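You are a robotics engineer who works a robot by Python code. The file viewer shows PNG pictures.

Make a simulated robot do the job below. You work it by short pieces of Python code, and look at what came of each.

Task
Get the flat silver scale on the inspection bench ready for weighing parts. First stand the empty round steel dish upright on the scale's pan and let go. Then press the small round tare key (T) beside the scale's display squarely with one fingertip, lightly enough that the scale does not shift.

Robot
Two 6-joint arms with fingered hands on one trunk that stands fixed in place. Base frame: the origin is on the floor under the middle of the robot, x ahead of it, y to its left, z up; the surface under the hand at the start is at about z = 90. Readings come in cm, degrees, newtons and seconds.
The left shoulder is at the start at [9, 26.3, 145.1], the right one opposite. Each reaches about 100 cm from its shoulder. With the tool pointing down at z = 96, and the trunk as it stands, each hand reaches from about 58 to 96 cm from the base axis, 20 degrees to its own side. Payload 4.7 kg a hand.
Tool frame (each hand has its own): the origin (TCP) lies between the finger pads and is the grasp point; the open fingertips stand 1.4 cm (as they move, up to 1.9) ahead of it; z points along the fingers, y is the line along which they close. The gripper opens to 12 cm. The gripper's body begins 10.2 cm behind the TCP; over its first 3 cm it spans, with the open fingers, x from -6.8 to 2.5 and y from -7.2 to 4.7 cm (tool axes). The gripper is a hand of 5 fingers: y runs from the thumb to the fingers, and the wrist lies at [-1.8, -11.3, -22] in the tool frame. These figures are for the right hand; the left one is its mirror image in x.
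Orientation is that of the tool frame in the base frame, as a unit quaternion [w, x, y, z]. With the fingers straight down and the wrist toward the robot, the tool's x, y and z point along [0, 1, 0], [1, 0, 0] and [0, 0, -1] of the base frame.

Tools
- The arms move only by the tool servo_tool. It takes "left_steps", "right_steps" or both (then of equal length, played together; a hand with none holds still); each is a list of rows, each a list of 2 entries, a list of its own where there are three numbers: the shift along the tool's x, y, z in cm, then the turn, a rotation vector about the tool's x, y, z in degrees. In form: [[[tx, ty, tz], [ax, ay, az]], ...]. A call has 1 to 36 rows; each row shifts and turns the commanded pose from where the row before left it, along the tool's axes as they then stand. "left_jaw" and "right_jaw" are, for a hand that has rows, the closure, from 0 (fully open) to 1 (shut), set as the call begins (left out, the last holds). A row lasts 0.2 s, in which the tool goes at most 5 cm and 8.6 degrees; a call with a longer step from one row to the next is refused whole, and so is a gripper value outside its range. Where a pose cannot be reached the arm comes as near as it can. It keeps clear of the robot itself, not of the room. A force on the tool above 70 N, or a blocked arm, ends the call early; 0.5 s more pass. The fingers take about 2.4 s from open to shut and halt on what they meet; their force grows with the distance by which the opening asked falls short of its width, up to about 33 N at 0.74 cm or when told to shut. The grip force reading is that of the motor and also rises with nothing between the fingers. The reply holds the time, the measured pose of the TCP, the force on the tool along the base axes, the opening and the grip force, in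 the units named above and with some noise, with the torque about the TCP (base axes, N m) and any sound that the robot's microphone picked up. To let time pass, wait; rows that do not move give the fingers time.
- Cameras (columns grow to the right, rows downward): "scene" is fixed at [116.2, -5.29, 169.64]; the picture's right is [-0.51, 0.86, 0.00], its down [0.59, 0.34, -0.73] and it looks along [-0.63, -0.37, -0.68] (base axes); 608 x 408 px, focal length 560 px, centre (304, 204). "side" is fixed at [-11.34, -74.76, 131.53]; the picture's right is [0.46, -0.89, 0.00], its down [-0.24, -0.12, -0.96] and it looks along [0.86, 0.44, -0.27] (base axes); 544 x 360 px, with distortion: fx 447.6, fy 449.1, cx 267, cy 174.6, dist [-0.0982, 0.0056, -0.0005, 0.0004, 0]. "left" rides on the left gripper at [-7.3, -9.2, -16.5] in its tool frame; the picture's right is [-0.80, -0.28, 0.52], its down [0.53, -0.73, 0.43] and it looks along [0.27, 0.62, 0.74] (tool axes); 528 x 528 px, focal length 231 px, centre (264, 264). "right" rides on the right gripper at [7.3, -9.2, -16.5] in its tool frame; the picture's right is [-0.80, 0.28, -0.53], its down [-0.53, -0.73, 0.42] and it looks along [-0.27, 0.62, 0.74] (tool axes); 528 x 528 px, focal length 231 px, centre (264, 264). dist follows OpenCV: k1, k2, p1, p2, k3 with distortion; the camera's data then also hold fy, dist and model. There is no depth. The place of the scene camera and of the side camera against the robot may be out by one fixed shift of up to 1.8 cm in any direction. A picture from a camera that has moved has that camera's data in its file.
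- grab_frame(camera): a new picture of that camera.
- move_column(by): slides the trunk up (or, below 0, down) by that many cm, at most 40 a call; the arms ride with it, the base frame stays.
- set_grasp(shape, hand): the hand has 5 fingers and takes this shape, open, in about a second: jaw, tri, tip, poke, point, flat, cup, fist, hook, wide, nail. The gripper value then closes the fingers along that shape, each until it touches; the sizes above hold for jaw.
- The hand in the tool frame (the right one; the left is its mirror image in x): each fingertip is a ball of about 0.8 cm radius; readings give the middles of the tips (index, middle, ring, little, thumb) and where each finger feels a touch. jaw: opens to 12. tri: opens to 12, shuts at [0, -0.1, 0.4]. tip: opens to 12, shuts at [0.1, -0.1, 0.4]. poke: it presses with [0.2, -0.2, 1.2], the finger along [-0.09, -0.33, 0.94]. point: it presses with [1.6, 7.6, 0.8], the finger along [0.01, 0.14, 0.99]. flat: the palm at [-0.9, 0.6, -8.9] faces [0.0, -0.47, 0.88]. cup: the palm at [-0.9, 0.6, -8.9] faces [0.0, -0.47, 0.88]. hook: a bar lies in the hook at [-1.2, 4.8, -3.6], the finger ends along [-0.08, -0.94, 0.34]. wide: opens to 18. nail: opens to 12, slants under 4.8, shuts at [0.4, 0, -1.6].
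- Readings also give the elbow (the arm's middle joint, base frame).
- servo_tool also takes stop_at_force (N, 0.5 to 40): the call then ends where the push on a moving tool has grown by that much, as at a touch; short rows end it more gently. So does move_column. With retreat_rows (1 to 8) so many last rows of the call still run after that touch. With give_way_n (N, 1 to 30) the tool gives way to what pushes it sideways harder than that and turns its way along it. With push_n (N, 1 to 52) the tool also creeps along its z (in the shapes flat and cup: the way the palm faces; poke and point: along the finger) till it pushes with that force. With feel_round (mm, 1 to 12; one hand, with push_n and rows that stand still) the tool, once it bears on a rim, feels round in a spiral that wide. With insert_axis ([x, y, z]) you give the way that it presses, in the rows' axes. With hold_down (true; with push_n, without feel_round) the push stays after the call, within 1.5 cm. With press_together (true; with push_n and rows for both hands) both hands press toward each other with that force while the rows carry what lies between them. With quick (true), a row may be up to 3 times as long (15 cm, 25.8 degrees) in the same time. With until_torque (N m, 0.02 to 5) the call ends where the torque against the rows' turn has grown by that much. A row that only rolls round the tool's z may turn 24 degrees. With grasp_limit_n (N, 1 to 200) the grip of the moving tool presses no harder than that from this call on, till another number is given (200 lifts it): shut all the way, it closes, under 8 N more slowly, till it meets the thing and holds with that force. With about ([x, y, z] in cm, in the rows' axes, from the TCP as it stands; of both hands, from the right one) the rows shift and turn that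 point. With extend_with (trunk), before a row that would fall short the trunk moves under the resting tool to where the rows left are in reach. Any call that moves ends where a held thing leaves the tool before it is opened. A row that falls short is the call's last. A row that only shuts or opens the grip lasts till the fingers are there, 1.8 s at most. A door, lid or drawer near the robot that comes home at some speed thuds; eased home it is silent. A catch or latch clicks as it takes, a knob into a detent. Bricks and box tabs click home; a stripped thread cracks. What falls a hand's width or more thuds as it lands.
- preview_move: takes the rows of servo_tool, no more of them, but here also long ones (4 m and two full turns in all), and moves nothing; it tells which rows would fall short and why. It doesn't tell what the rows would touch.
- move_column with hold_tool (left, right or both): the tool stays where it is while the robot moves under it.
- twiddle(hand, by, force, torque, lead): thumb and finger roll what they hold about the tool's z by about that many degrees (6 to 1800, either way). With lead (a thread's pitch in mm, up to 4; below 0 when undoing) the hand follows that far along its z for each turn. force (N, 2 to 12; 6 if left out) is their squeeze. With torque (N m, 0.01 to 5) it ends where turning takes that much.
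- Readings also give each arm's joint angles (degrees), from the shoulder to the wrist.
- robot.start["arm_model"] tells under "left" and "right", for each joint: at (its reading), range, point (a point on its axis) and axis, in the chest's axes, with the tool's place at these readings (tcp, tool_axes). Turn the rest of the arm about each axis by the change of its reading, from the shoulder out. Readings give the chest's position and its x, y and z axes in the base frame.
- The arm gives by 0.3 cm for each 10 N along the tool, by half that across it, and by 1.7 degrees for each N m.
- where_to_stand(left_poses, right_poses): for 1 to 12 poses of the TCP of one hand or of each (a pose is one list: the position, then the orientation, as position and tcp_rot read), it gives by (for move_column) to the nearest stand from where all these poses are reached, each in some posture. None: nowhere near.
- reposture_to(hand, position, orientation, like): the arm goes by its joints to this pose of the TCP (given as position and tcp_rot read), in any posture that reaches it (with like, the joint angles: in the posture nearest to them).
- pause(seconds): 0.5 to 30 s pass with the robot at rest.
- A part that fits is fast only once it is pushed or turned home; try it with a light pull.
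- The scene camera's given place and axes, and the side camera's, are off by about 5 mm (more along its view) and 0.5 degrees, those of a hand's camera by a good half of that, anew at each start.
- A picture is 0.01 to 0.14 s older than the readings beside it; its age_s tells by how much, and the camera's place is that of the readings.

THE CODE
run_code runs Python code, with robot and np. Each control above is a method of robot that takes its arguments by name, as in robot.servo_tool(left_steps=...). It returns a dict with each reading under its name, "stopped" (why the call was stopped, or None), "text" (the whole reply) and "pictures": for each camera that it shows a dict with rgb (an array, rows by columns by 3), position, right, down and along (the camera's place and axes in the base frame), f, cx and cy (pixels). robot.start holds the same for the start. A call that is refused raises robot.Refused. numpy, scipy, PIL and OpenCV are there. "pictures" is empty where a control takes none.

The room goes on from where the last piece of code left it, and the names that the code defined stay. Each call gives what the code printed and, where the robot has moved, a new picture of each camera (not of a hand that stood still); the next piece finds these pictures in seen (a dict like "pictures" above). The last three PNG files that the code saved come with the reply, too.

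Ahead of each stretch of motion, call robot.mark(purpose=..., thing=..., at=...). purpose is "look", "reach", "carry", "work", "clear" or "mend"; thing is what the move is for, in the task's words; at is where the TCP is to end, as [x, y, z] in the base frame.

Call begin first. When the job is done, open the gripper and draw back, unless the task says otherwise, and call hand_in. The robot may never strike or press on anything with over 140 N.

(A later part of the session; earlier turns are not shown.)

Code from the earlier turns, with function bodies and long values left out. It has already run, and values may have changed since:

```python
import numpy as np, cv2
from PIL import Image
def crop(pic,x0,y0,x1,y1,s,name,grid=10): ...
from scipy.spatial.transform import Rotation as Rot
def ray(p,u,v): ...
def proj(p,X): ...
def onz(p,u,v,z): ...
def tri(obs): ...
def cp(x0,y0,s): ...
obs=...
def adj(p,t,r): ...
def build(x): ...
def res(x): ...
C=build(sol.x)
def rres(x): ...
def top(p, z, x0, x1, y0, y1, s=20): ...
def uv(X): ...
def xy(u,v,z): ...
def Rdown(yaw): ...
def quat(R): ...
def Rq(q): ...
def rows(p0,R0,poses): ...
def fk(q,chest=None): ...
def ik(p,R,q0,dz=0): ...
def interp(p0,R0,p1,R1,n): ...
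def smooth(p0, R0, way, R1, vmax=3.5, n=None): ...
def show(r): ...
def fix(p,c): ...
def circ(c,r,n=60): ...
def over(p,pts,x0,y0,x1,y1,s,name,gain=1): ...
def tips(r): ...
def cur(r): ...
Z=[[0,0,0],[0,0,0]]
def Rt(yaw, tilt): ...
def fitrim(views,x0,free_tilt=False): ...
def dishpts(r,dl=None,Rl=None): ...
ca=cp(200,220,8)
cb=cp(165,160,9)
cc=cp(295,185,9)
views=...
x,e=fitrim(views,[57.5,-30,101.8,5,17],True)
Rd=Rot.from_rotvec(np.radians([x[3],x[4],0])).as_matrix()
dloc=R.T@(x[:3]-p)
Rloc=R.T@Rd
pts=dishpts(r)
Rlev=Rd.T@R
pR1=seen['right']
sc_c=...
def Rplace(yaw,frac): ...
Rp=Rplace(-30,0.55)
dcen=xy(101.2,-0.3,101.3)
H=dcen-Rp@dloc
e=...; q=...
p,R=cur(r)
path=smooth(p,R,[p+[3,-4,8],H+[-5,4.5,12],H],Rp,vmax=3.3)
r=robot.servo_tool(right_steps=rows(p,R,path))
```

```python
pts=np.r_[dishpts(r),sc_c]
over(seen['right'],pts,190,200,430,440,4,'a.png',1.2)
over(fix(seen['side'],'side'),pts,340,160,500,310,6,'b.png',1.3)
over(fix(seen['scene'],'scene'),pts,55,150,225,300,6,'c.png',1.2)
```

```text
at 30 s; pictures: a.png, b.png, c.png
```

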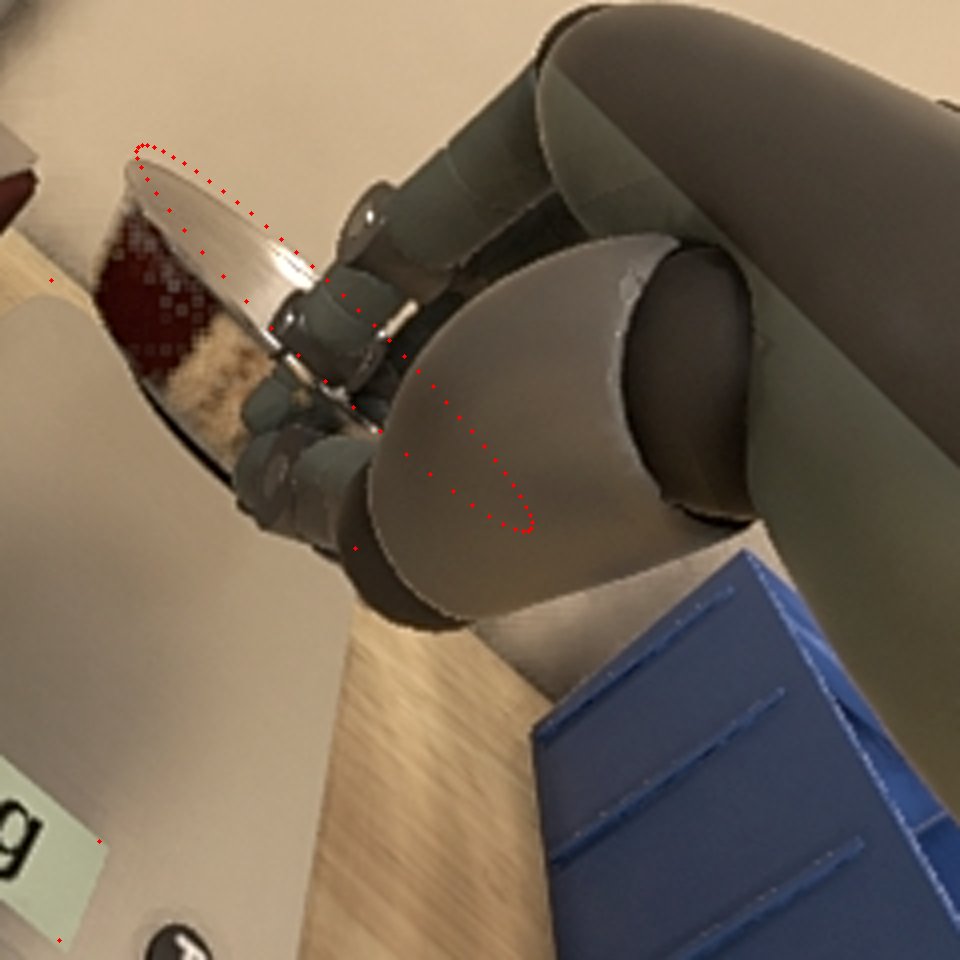

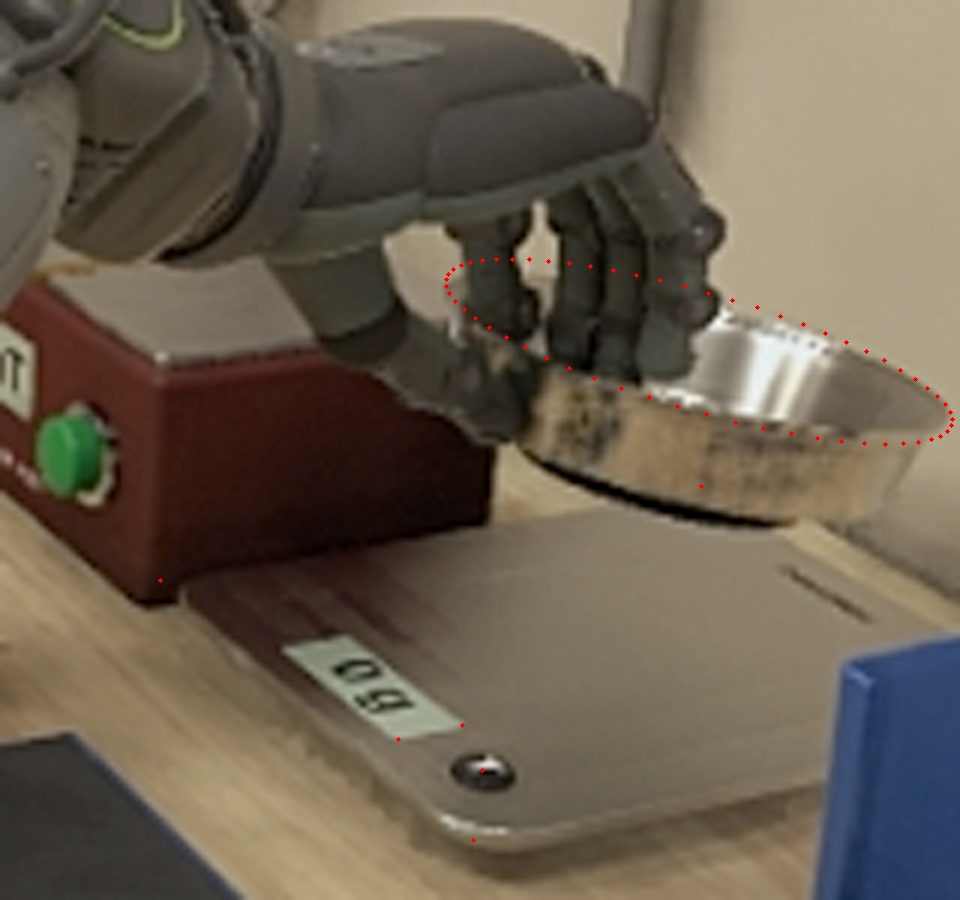

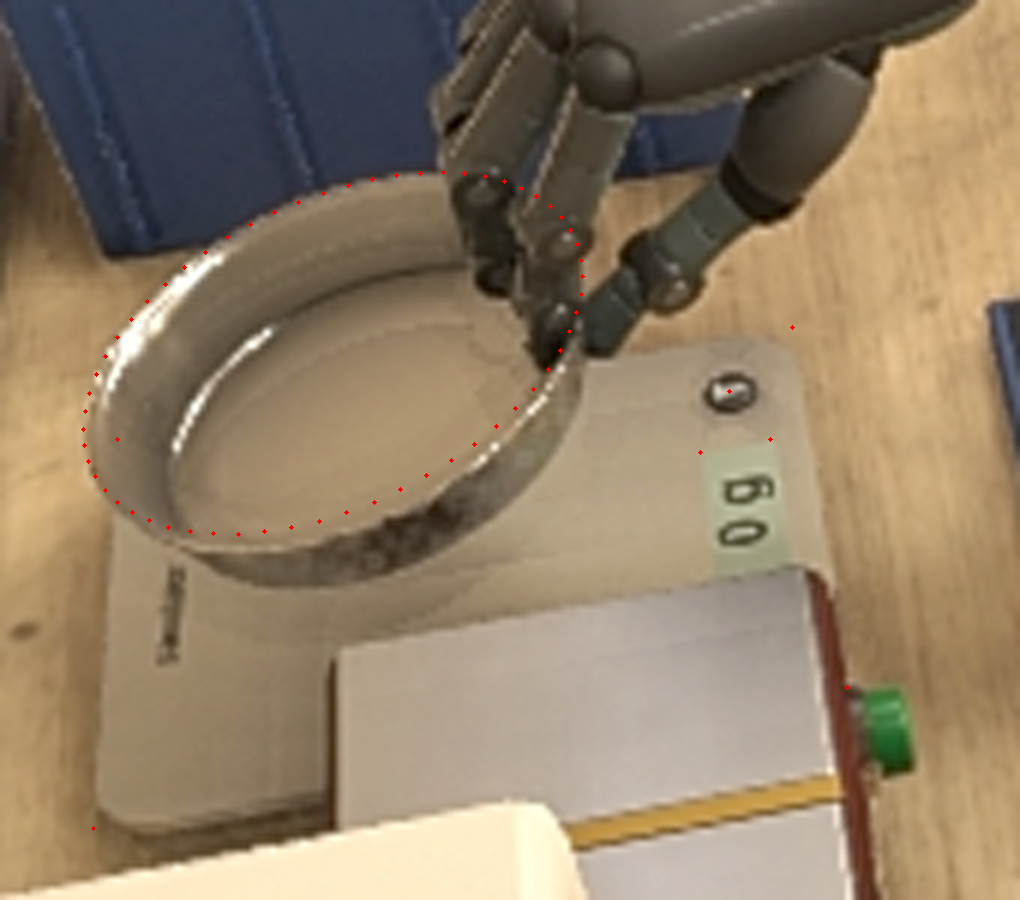

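```python
pR2=seen['right'];r2=r
over(pR2,sc_c,80,330,280,500,6,'a.png',1.0)
Image.fromarray(top(pR2,91.7,52,88,-88,-52,25)).save('b.png')
ca=cp(190,200,4);cb=cp(340,160,6);cc=cp(55,150,6)
views=[(seen['right'],[ca(*q) for q in [(125,165),(170,175),(240,222),(305,272),(150,215),(215,290),(290,360),(370,428)]]),
(fix(seen['side'],'side'),[cb(*q) for q in [(740,312),(810,335),(900,378),(945,420),(860,436),(690,405),(600,380)]]),
(fix(seen['scene'],'scene'),[cc(*q) for q in [(420,174),(300,205),(190,268),(105,375),(86,450),(125,520),(230,553),(350,532),(480,460),(540,400)]])]
p,R=cur(r);c0=p+R@dloc;print(c0,uv(c0))
x,e=fitrim(views,[*c0,7,7],True);print(x,uv(x[:3]),e)
```

```text
[ 71.1729709  -71.6768635  101.28128935] [101.01  -0.36 101.28]
[ 71.3  -71.54 101.06   7.01   8.23] [101.    -0.17 101.06] [1.2 0.6 0.4 0.  0.  0.4 0.1 0.1 0.6 0.6 0.  0.5 0.3 0.3 0.1 0.2 0.3 0.
 0.4 0.3 0.1 0.3 0.2 0.1 0.2]
at 30 s; pictures: a.png, b.png
```

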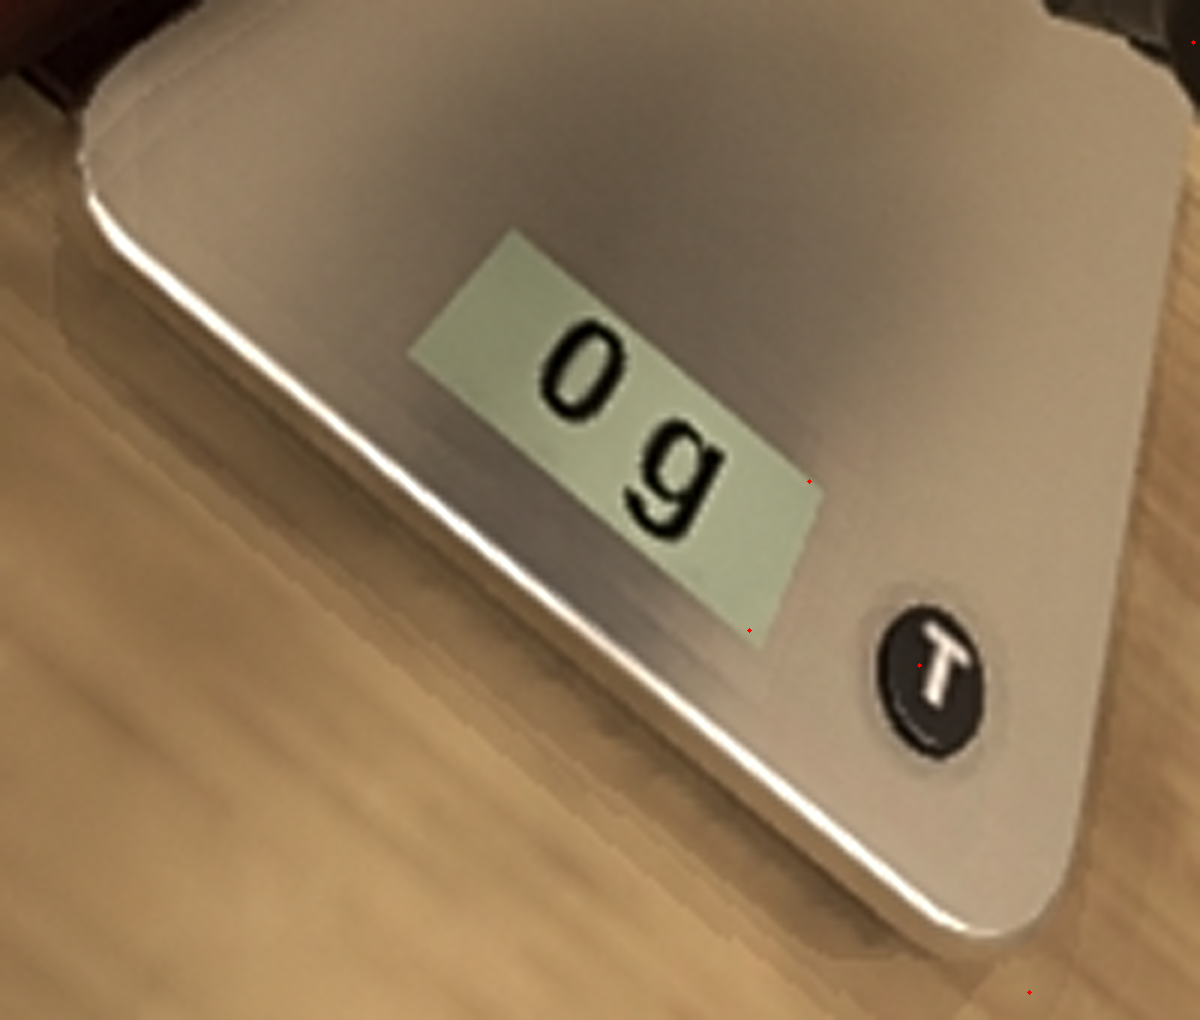

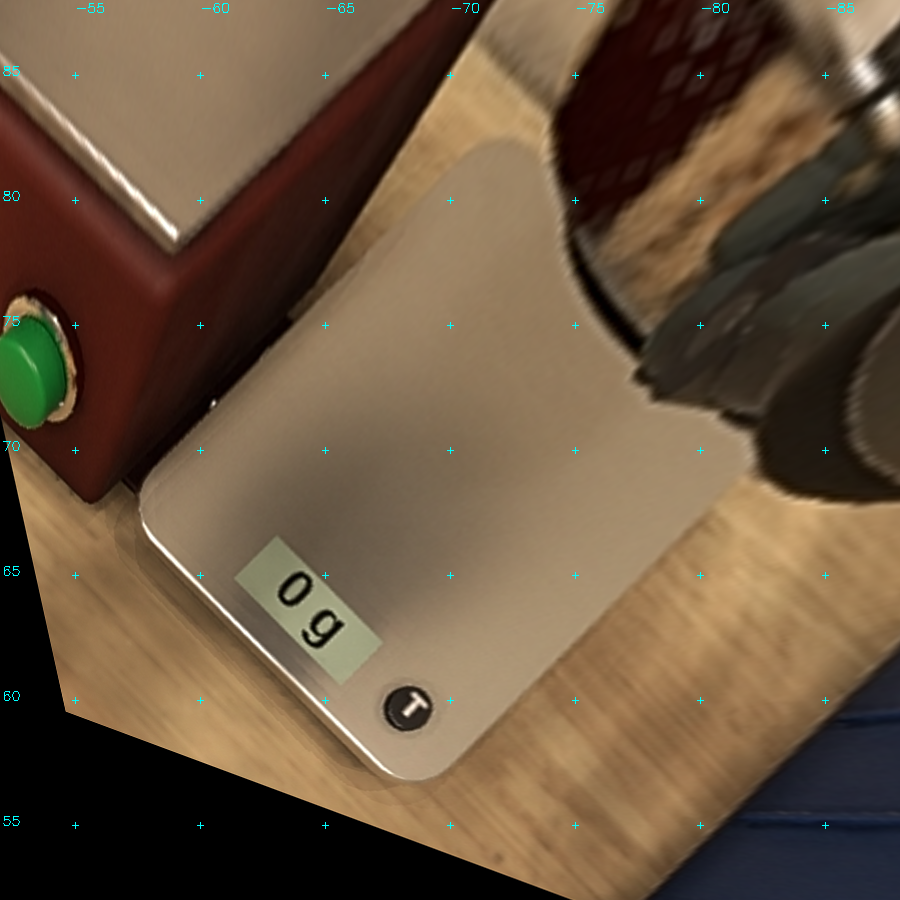

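```python
p,R=cur(r)
Rd=Rot.from_rotvec(np.radians([x[3],x[4],0])).as_matrix()
dloc=R.T@(x[:3]-p);Rloc=R.T@Rd
T=p+xy(0.15,-0.15,0);T[2]=94.0
robot.mark(purpose='carry',thing="empty round steel dish onto the scale's pan",at=list(map(float,T)))
zs=[100.4,99.6,98.7,97.9,97.3,96.8,96.4,96.0,95.65,95.3,95.0,94.75,94.5,94.3,94.15,94.0]
path=[(p+(T-p)*(p[2]-z)/(p[2]-T[2]),R) for z in zs]
r=robot.servo_tool(right_steps=rows(p,R,path),stop_at_force=4.5);show(r);print(tips(r).round(2))
```

```text
stopped stopped in row 16 (right hand): the force on the tool changed by as much as was asked; the commanded pose now lies on the row's line, as far along as the tool got
clock 34.1
right_position [66.08, -66.9, 94.41]
right_tcp_rot [0.256, 0.829, 0.486, 0.105]
right_ft_force [-0.7, 0.8, 0.8]
right_torque [0.01, 0.01, -0.06]
right_finger_gap 0.0
right_grip_force 33.2
right_shape wide
right_fingertips [[0.89, 0.76, 0.36], [-1.57, 0.62, 0.41], [-3.3, 1.07, -0.05], [-4.98, 1.62, -1.48], [0.06, -0.69, 0.17]]
right_touch [[0.95, 0.41, 0.31], [-1.44, 0.1, 0.29], [-3.41, 0.43, -0.17], None, [-0.02, -0.08, 0.38]]
right_joint angles [5.9, 37.7, 0.0, 81.7, -15.4, -34.4, 54.1]
right_elbow [14.36, -52.77, 110.76]
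chest position [0.55, -0.34, 143.95]
[[ 67.25 -66.55  94.44]
 [ 65.93 -68.63  94.51]
 [ 65.2  -70.14  95.26]
 [ 64.15 -71.35  96.89]
 [ 65.66 -66.63  93.9 ]]
at 34 s; pictures: scene, right, side
```

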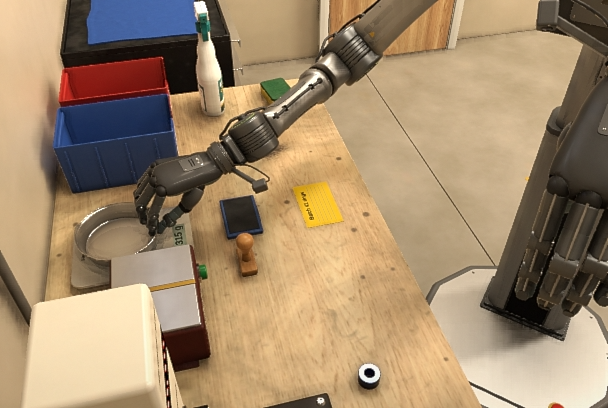

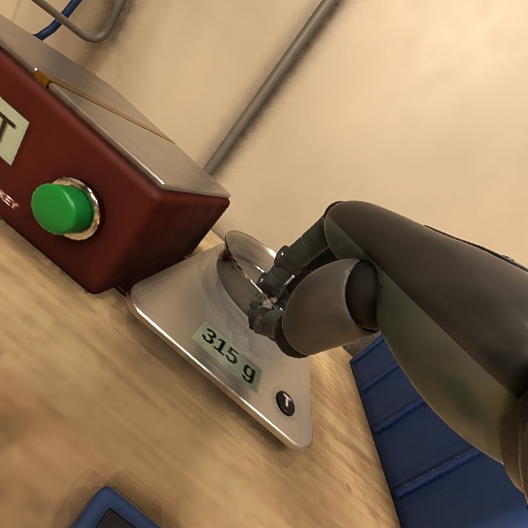

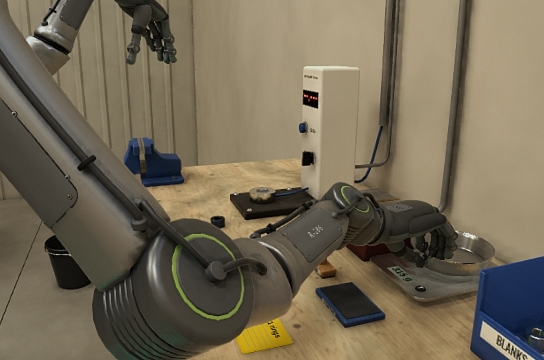

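```python
pts=np.r_[circ(xy(101.1,-0.3,95.73),7.54),sc_c]
over(seen['right'],pts,100,200,340,440,4,'a.png',1.2)
over(fix(seen['side'],'side'),pts,340,180,500,310,6,'b.png',1.3)
over(fix(seen['scene'],'scene'),pts,55,160,225,300,6,'c.png',1.2)
```

```text
at 34 s; pictures: a.png, b.png, c.png
```

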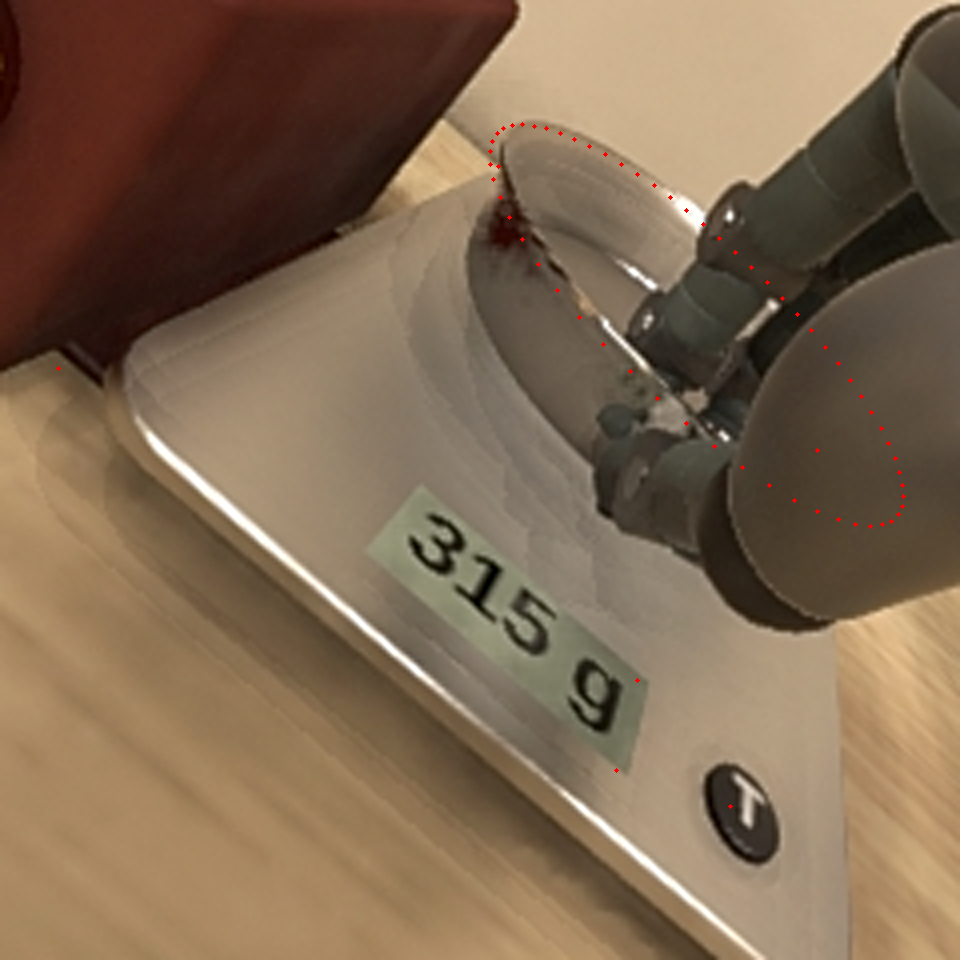

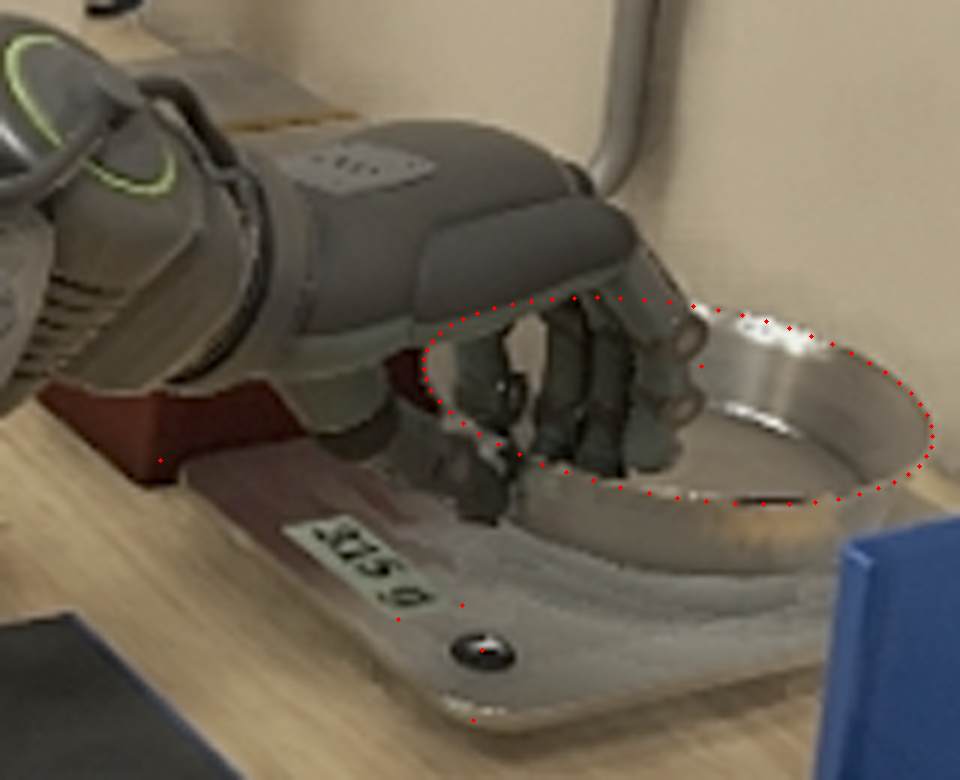

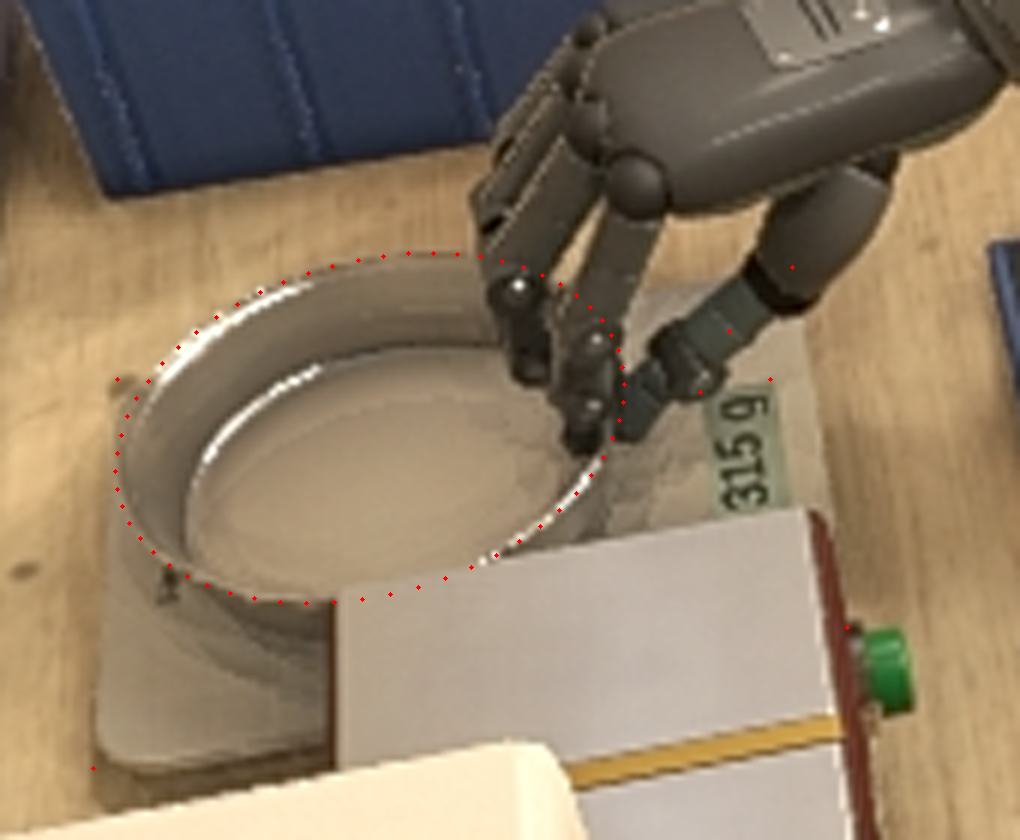

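```python
pR3=seen['right'];r3=r
k2=cp(80,330,6)(932,678);k3=cp(100,200,4)(743,811);k1=cp(330,330,9)(624,703)
print(tri([(pR1,*k1),(pR2,*k2),(pR3,*k3)]))
print(tri([(pR2,*k2),(pR3,*k3)]))
print(tri([(pR1,*k1),(pR2,*k2),(pR3,*k3),(C['scene'],*obs['key']['scene']),(C['side'],*obs['key']['side'])]))
for z in (91.7,91.85,92.0): print(z,onz(pR2,*k2,z).round(2),onz(pR3,*k3,z).round(2),onz(pR1,*k1,z).round(2))
fd=np.array([-0.09,-0.33,0.94]);fd/=np.linalg.norm(fd)
def Rpress(yaw):
    R=Rdown(yaw);d=R@fd;ax=np.cross(d,[0,0,-1]);a=np.arcsin(np.linalg.norm(ax))
    return Rot.from_rotvec(ax/np.linalg.norm(ax)*a).as_matrix()@R
Rk=Rpress(-35);print(Rk.round(2),Rk@fd, np.degrees(np.linalg.norm(Rot.from_matrix(cur(r)[1].T@Rk).as_rotvec())))
key=np.array([59.75,-68.15,91.85]);tipl=np.array([0.2,-0.2,1.2])
Hk=key+[0,0,6]-Rk@tipl;print(Hk,uv(Hk),uv(Hk+Rk@[7.3,-9.2,-16.5]))
p,R=cur(r)
path=smooth(p,R,[p+xy(-1.6,0,5.0),Hk+xy(1.5,2,1.5),Hk],Rk,n=10)
tl=np.array([[0.64,2.3,0.45],[-1.34,2.3,0.5],[-3.33,2.4,0],[-5.1,2.6,-1.4],[0,-2.35,0.37]])
ringp=circ(xy(101.15,-0.3,95.73),7.5,720)
for pp,RR in path:
    t=pp+tl@RR.T
    print(uv(pp),[round(float(np.linalg.norm(ringp-a,axis=1).min()),1) for a in t],t[:,2].round(1))
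print(robot.preview_move(right_steps=rows(p,R,path+[(Hk-[0,0,6.5],Rk)]))['text'].split('\n')[0])
```

```text
(array([ 59.61, -67.91,  92.11]), [0.01, 0.01, 0.01])
(array([ 59.6 , -67.88,  92.14]), [0.01, 0.01])
(array([ 59.71, -68.09,  91.92]), [0.08, 0.07, 0.07, 0.16, 0.06])
91.7 [ 59.69 -68.3   91.7 ] [ 59.77 -68.53  91.7 ] [ 60.02 -68.7   91.7 ]
91.85 [ 59.65 -68.16  91.85] [ 59.72 -68.31  91.85] [ 59.87 -68.41  91.85]
92.0 [ 59.62 -68.02  92.  ] [ 59.66 -68.08  92.  ] [ 59.72 -68.11  92.  ]
[[ 0.56  0.76  0.32]
 [ 0.82 -0.55 -0.12]
 [ 0.09  0.33 -0.94]] [-9.99113306e-17 -1.15613561e-17 -1.00000000e+00] 16.074405439550283
[ 59.40493855 -68.2870616   99.02564736] [90.29 -6.28 99.03] [ 75.24  -2.92 112.15]
[93.91 -0.59 94.78] [2.1, 2.6, 2.2, 2.2, 2.9] [95.5 95.6 96.3 97.7 93.2]
[93.67 -0.65 95.53] [2.0, 2.5, 2.3, 2.7, 2.5] [96.3 96.3 96.9 98.3 94. ]
[93.32 -0.85 96.56] [2.2, 2.5, 2.6, 3.5, 2.3] [97.3 97.3 97.8 99.2 95.1]
[92.88 -1.32 97.7 ] [2.9, 3.0, 3.2, 4.5, 2.8] [ 98.3  98.3  98.8 100.2  96.3]
[92.4  -2.12 98.73] [3.7, 3.6, 4.0, 5.5, 3.8] [ 99.3  99.3  99.7 101.1  97.4]
[91.88 -3.22 99.42] [4.2, 4.1, 4.7, 6.3, 4.8] [100.   99.9 100.3 101.6  98.1]
[91.36 -4.39 99.64] [4.5, 4.4, 5.2, 7.0, 5.8] [100.1 100.  100.4 101.6  98.4]
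[90.87 -5.37 99.49] [4.5, 4.6, 5.5, 7.4, 6.5] [ 99.9  99.8 100.1 101.4  98.3]
[90.49 -6.   99.21] [4.5, 4.7, 5.7, 7.6, 7.0] [ 99.6  99.4  99.7 101.   98.1]
[90.29 -6.28 99.03] [4.5, 4.8, 5.8, 7.7, 7.2] [ 99.4  99.2  99.5 100.7  97.9]
every row is in reach
at 34 s; pictures: scene, side
```

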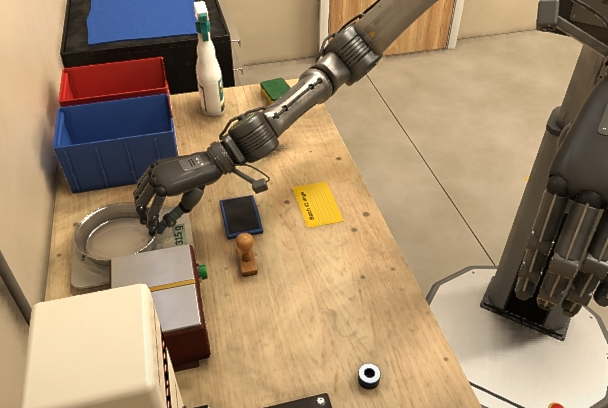

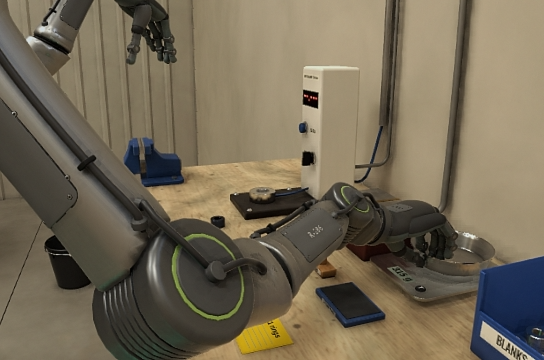

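```python
key=np.array([59.65,-68.0,92.0])
Hk=key+[0,0,6.5]-Rk@tipl
robot.mark(purpose='clear',thing='empty round steel dish',at=list(map(float,Hk)))
p,R=cur(r)
path=[(p,R)]*4+smooth(p,R,[p+xy(-1.6,0,5.0),Hk+xy(1.5,2,1.2),Hk],Rk,n=10)
r=robot.servo_tool(right_steps=rows(p,R,path),right_jaw=0.85);show(r)
robot.mark(purpose='reach',thing='tare key (T)',at=list(map(float,key-Rk@tipl)))
if not r['stopped']:
    r=robot.set_grasp(shape='poke',hand='right');show(r);print(tips(r).round(2))
```

```text
stopped None
clock 38.5
right_position [59.24, -68.18, 99.86]
right_tcp_rot [0.126, 0.874, 0.455, 0.117]
right_ft_force [-0.5, -1.0, -0.4]
right_torque [0.01, 0.01, -0.01]
right_finger_gap 2.87
right_grip_force 0.0
right_shape wide
right_fingertips [[0.66, 2.16, 0.47], [-1.29, 2.25, 0.43], [-3.33, 2.38, -0.03], [-5.01, 2.45, -1.49], [0.02, -2.34, 0.31]]
right_joint angles [-1.3, 52.0, 0.0, 95.7, 12.5, -48.5, 55.8]
right_elbow [9.24, -60.37, 117.58]
chest position [0.54, -0.38, 143.95]
stopped None
clock 40.0
right_position [59.2, -68.15, 99.85]
right_tcp_rot [0.126, 0.874, 0.455, 0.117]
right_ft_force [0.5, 0.2, 0.9]
right_torque [0.0, -0.02, -0.01]
right_finger_gap 0.01
right_grip_force 0.2
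right_shape poke
right_fingertips [[0.13, 0.41, 0.55], [-0.99, -0.53, -5.39], [-2.99, -0.8, -6.23], [-4.62, -0.99, -6.55], [1.31, 0.13, -4.75]]
right_joint angles [-1.3, 51.9, 0.0, 95.8, 12.5, -48.6, 55.8]
right_elbow [9.24, -60.37, 117.58]
chest position [0.53, -0.38, 143.95]
[[ 59.76 -68.33  99.48]
 [ 56.52 -68.06 104.66]
 [ 54.93 -69.46 105.18]
 [ 53.77 -70.67 105.27]
 [ 58.52 -66.6  104.48]]
at 40 s; pictures: scene, right, side
```

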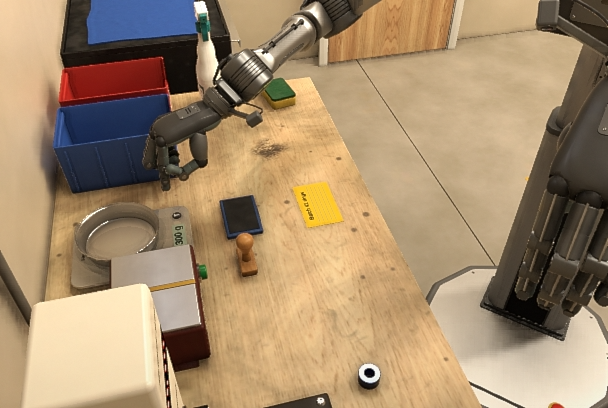

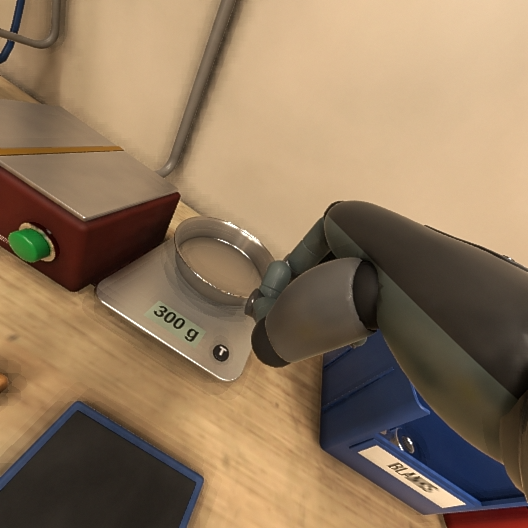

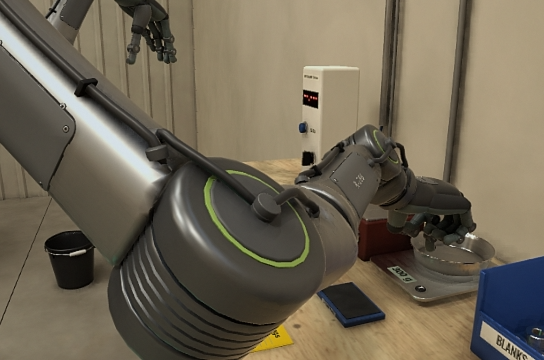

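```python
pR4=seen['right']
t=tips(r)
pts=np.r_[circ(xy(101.15,-0.3,95.73),7.54),t,[key],[[t[0,0],t[0,1],92.0]]]
over(pR4,pts,130,200,330,400,5,'a.png',1.2)
over(fix(seen['side'],'side'),pts,370,165,510,310,7,'b.png',1.5)
over(fix(seen['scene'],'scene'),pts,65,105,235,280,6,'c.png',1.4)
```

```text
at 40 s; pictures: a.png, b.png, c.png
```

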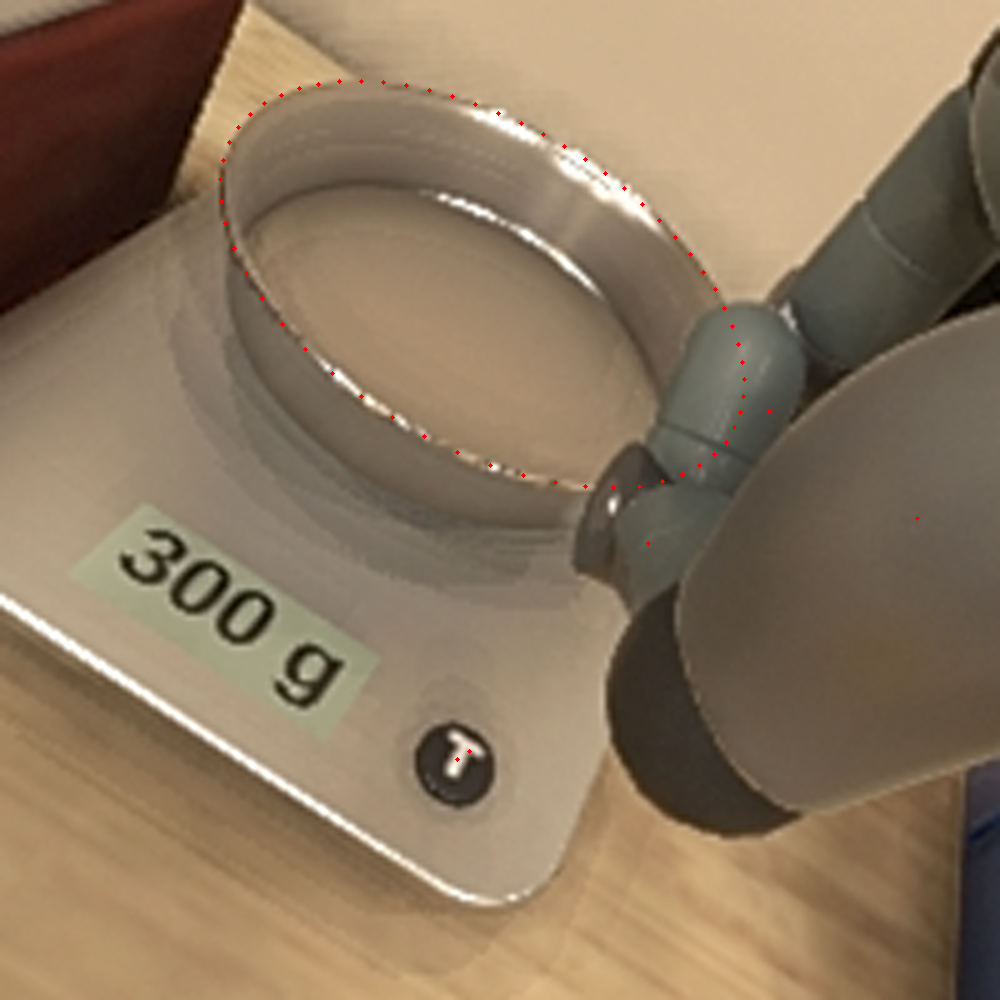

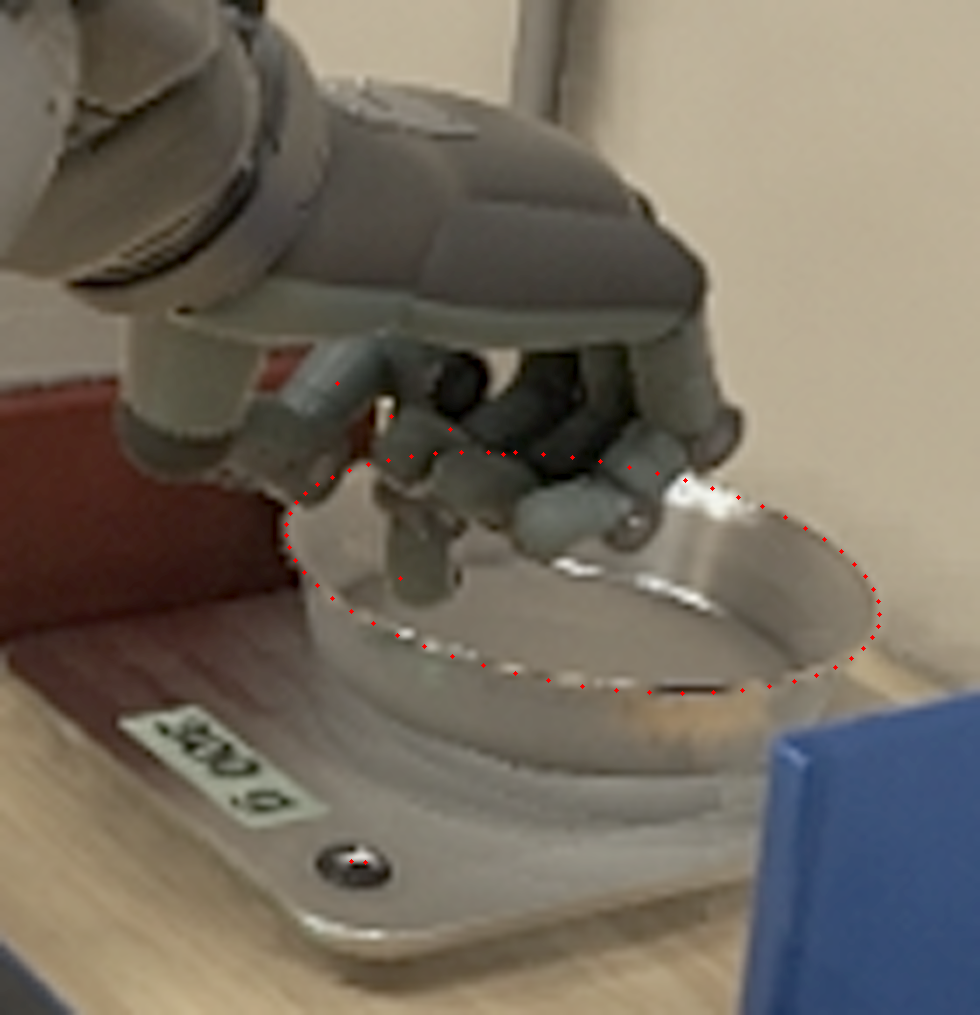

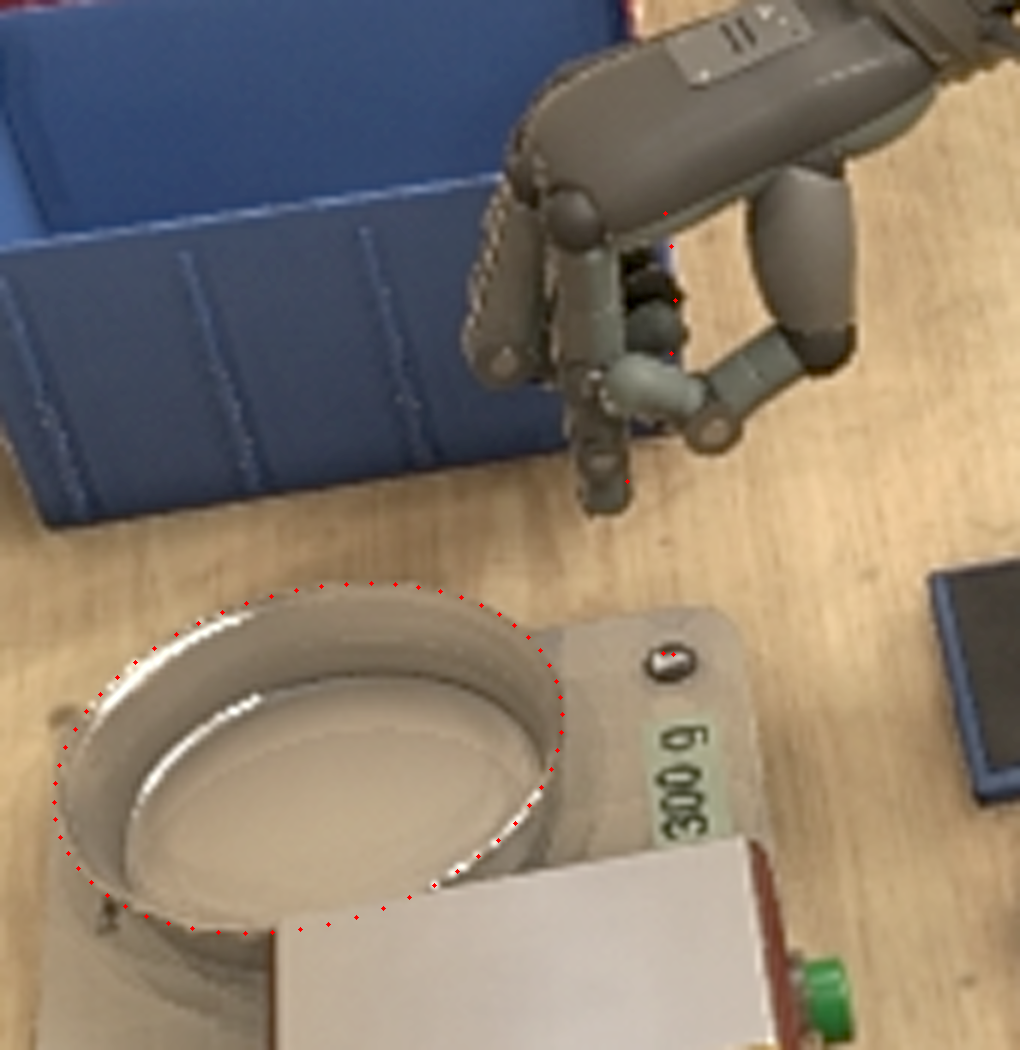

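```python
print(robot.preview_move(right_steps=[Z])['text'])
g={c:robot.grab_frame(camera=c) for c in ('scene','side','right')}
print(g['right']['text'])
gp={c:g[c]['pictures'][c] for c in g}
over(gp['right'],pts,130,200,330,400,5,'a.png',1.2)
over(fix(gp['side'],'side'),pts,370,165,510,310,7,'b.png',1.5)
over(fix(gp['scene'],'scene'),pts,65,105,235,280,6,'c.png',1.4)
```

```text
every row is in reach
right fingertips at the last pose, as now bent (base frame): [[59.9, -68.3, 99.5], [56.6, -68.1, 104.5], [55.0, -69.4, 105.2], [53.8, -70.6, 105.2], [58.6, -66.6, 104.4]]
taken
at 40 s; pictures: scene, side, a.png, b.png, c.png
```

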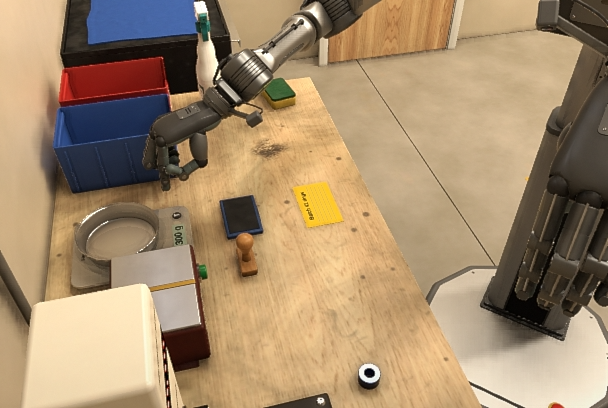

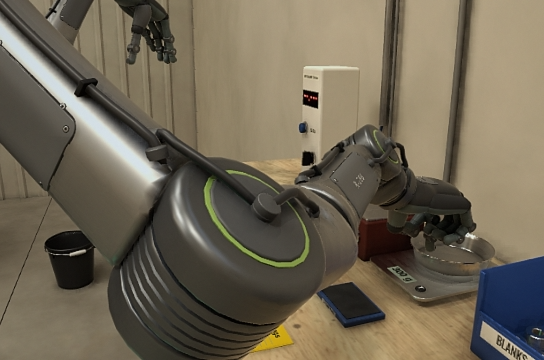

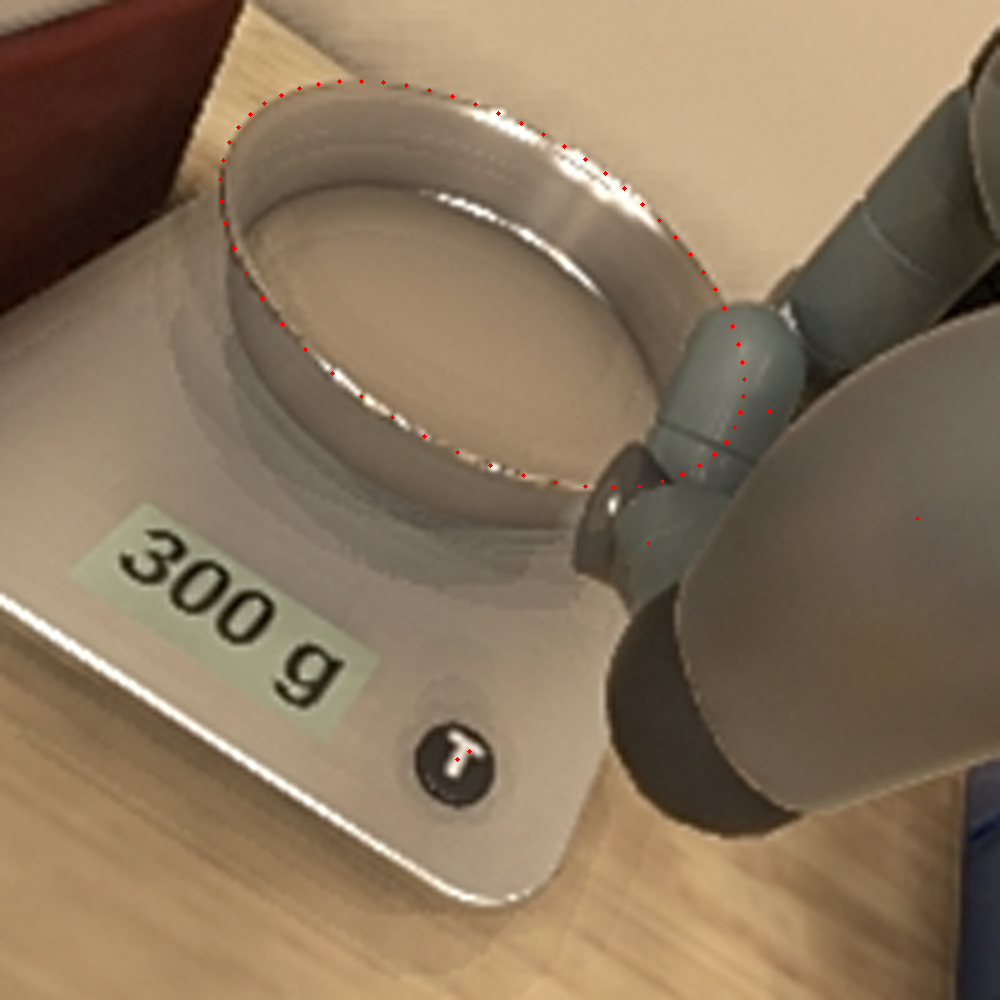

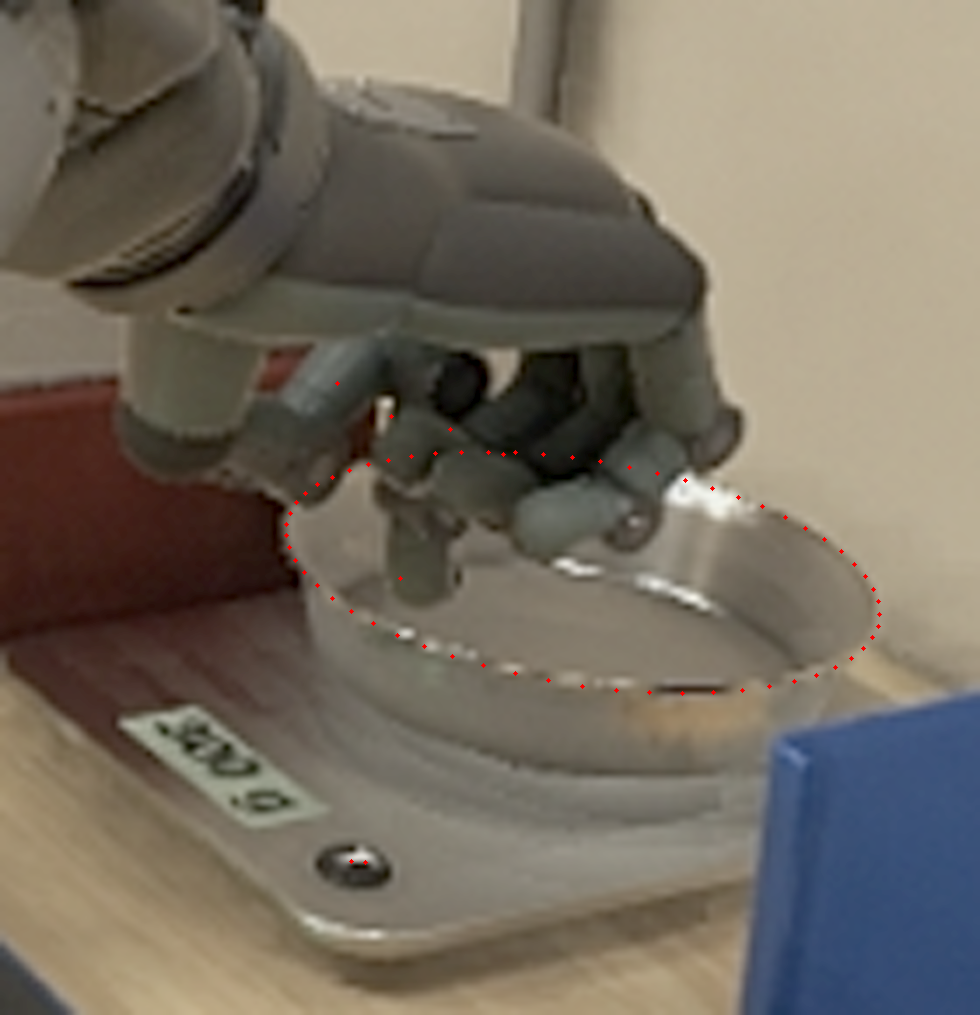

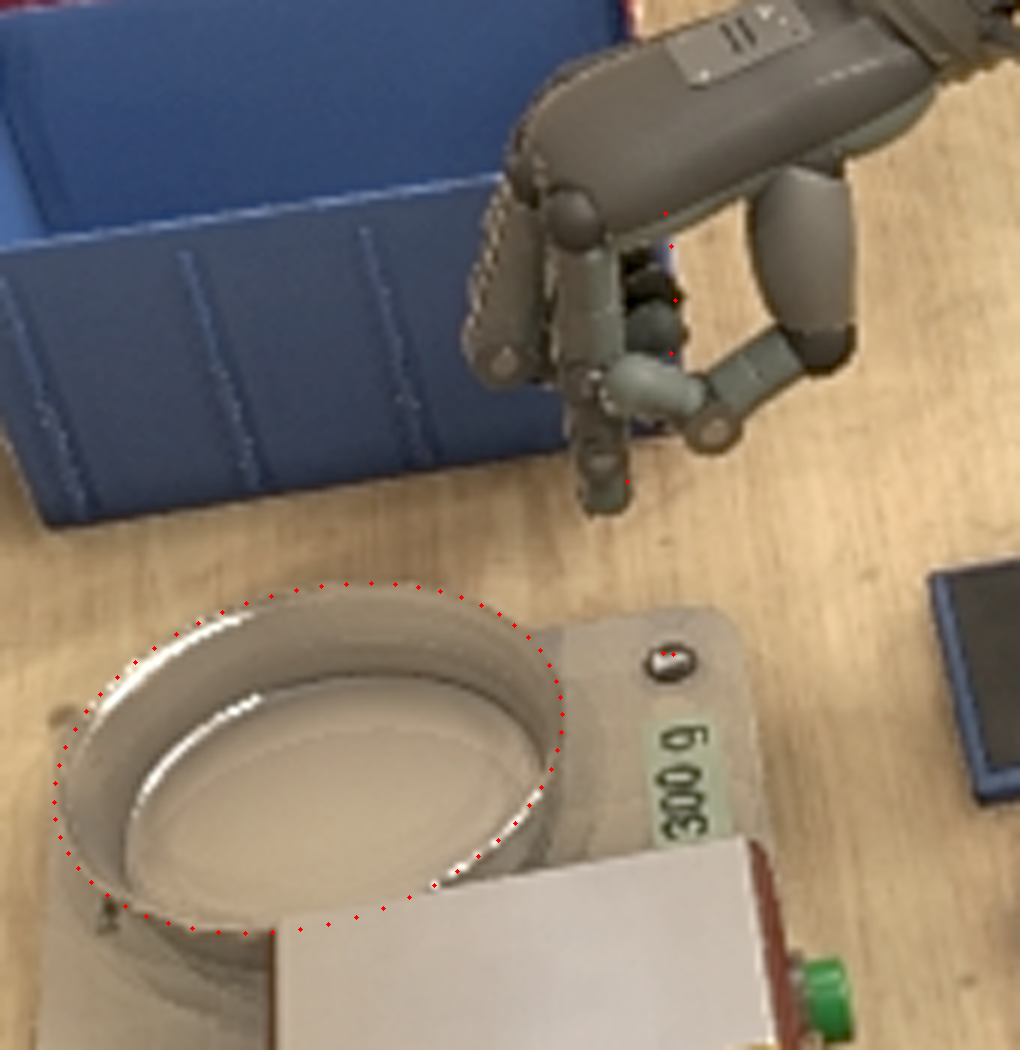

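```python
key=np.array([59.68,-68.05,91.95])
tc=np.array([0.2,0.25,0.5])
A=key+[0,0,0.8+1.5]-Rk@tc
robot.mark(purpose='reach',thing='tare key (T)',at=list(map(float,A)))
p,R=cur(r)
path=smooth(p,R,[A],Rk,n=6)
r=robot.servo_tool(right_steps=rows(p,R,path),stop_at_force=3);show(r);print(tips(r).round(2))
```

```text
stopped None
clock 42.6
right_position [59.19, -68.04, 94.59]
right_tcp_rot [0.126, 0.874, 0.455, 0.116]
right_ft_force [0.0, -0.4, 0.7]
right_torque [0.02, -0.05, -0.03]
right_finger_gap 0.01
right_grip_force 0.0
right_shape poke
right_fingertips [[0.32, 0.02, 0.31], [-1.06, -0.35, -5.64], [-2.95, -0.85, -6.46], [-4.41, -1.03, -7.35], [0.76, -0.32, -4.97]]
right_joint angles [-0.9, 46.6, 0.0, 89.6, 8.7, -42.9, 53.6]
right_elbow [9.77, -57.72, 114.39]
chest position [0.54, -0.37, 143.95]
[[ 59.48 -67.82  94.33]
 [ 56.54 -68.07  99.69]
 [ 54.84 -69.26 100.13]
 [ 53.6  -70.26 100.78]
 [ 57.79 -66.67  99.23]]
at 43 s; pictures: scene, right, side
```

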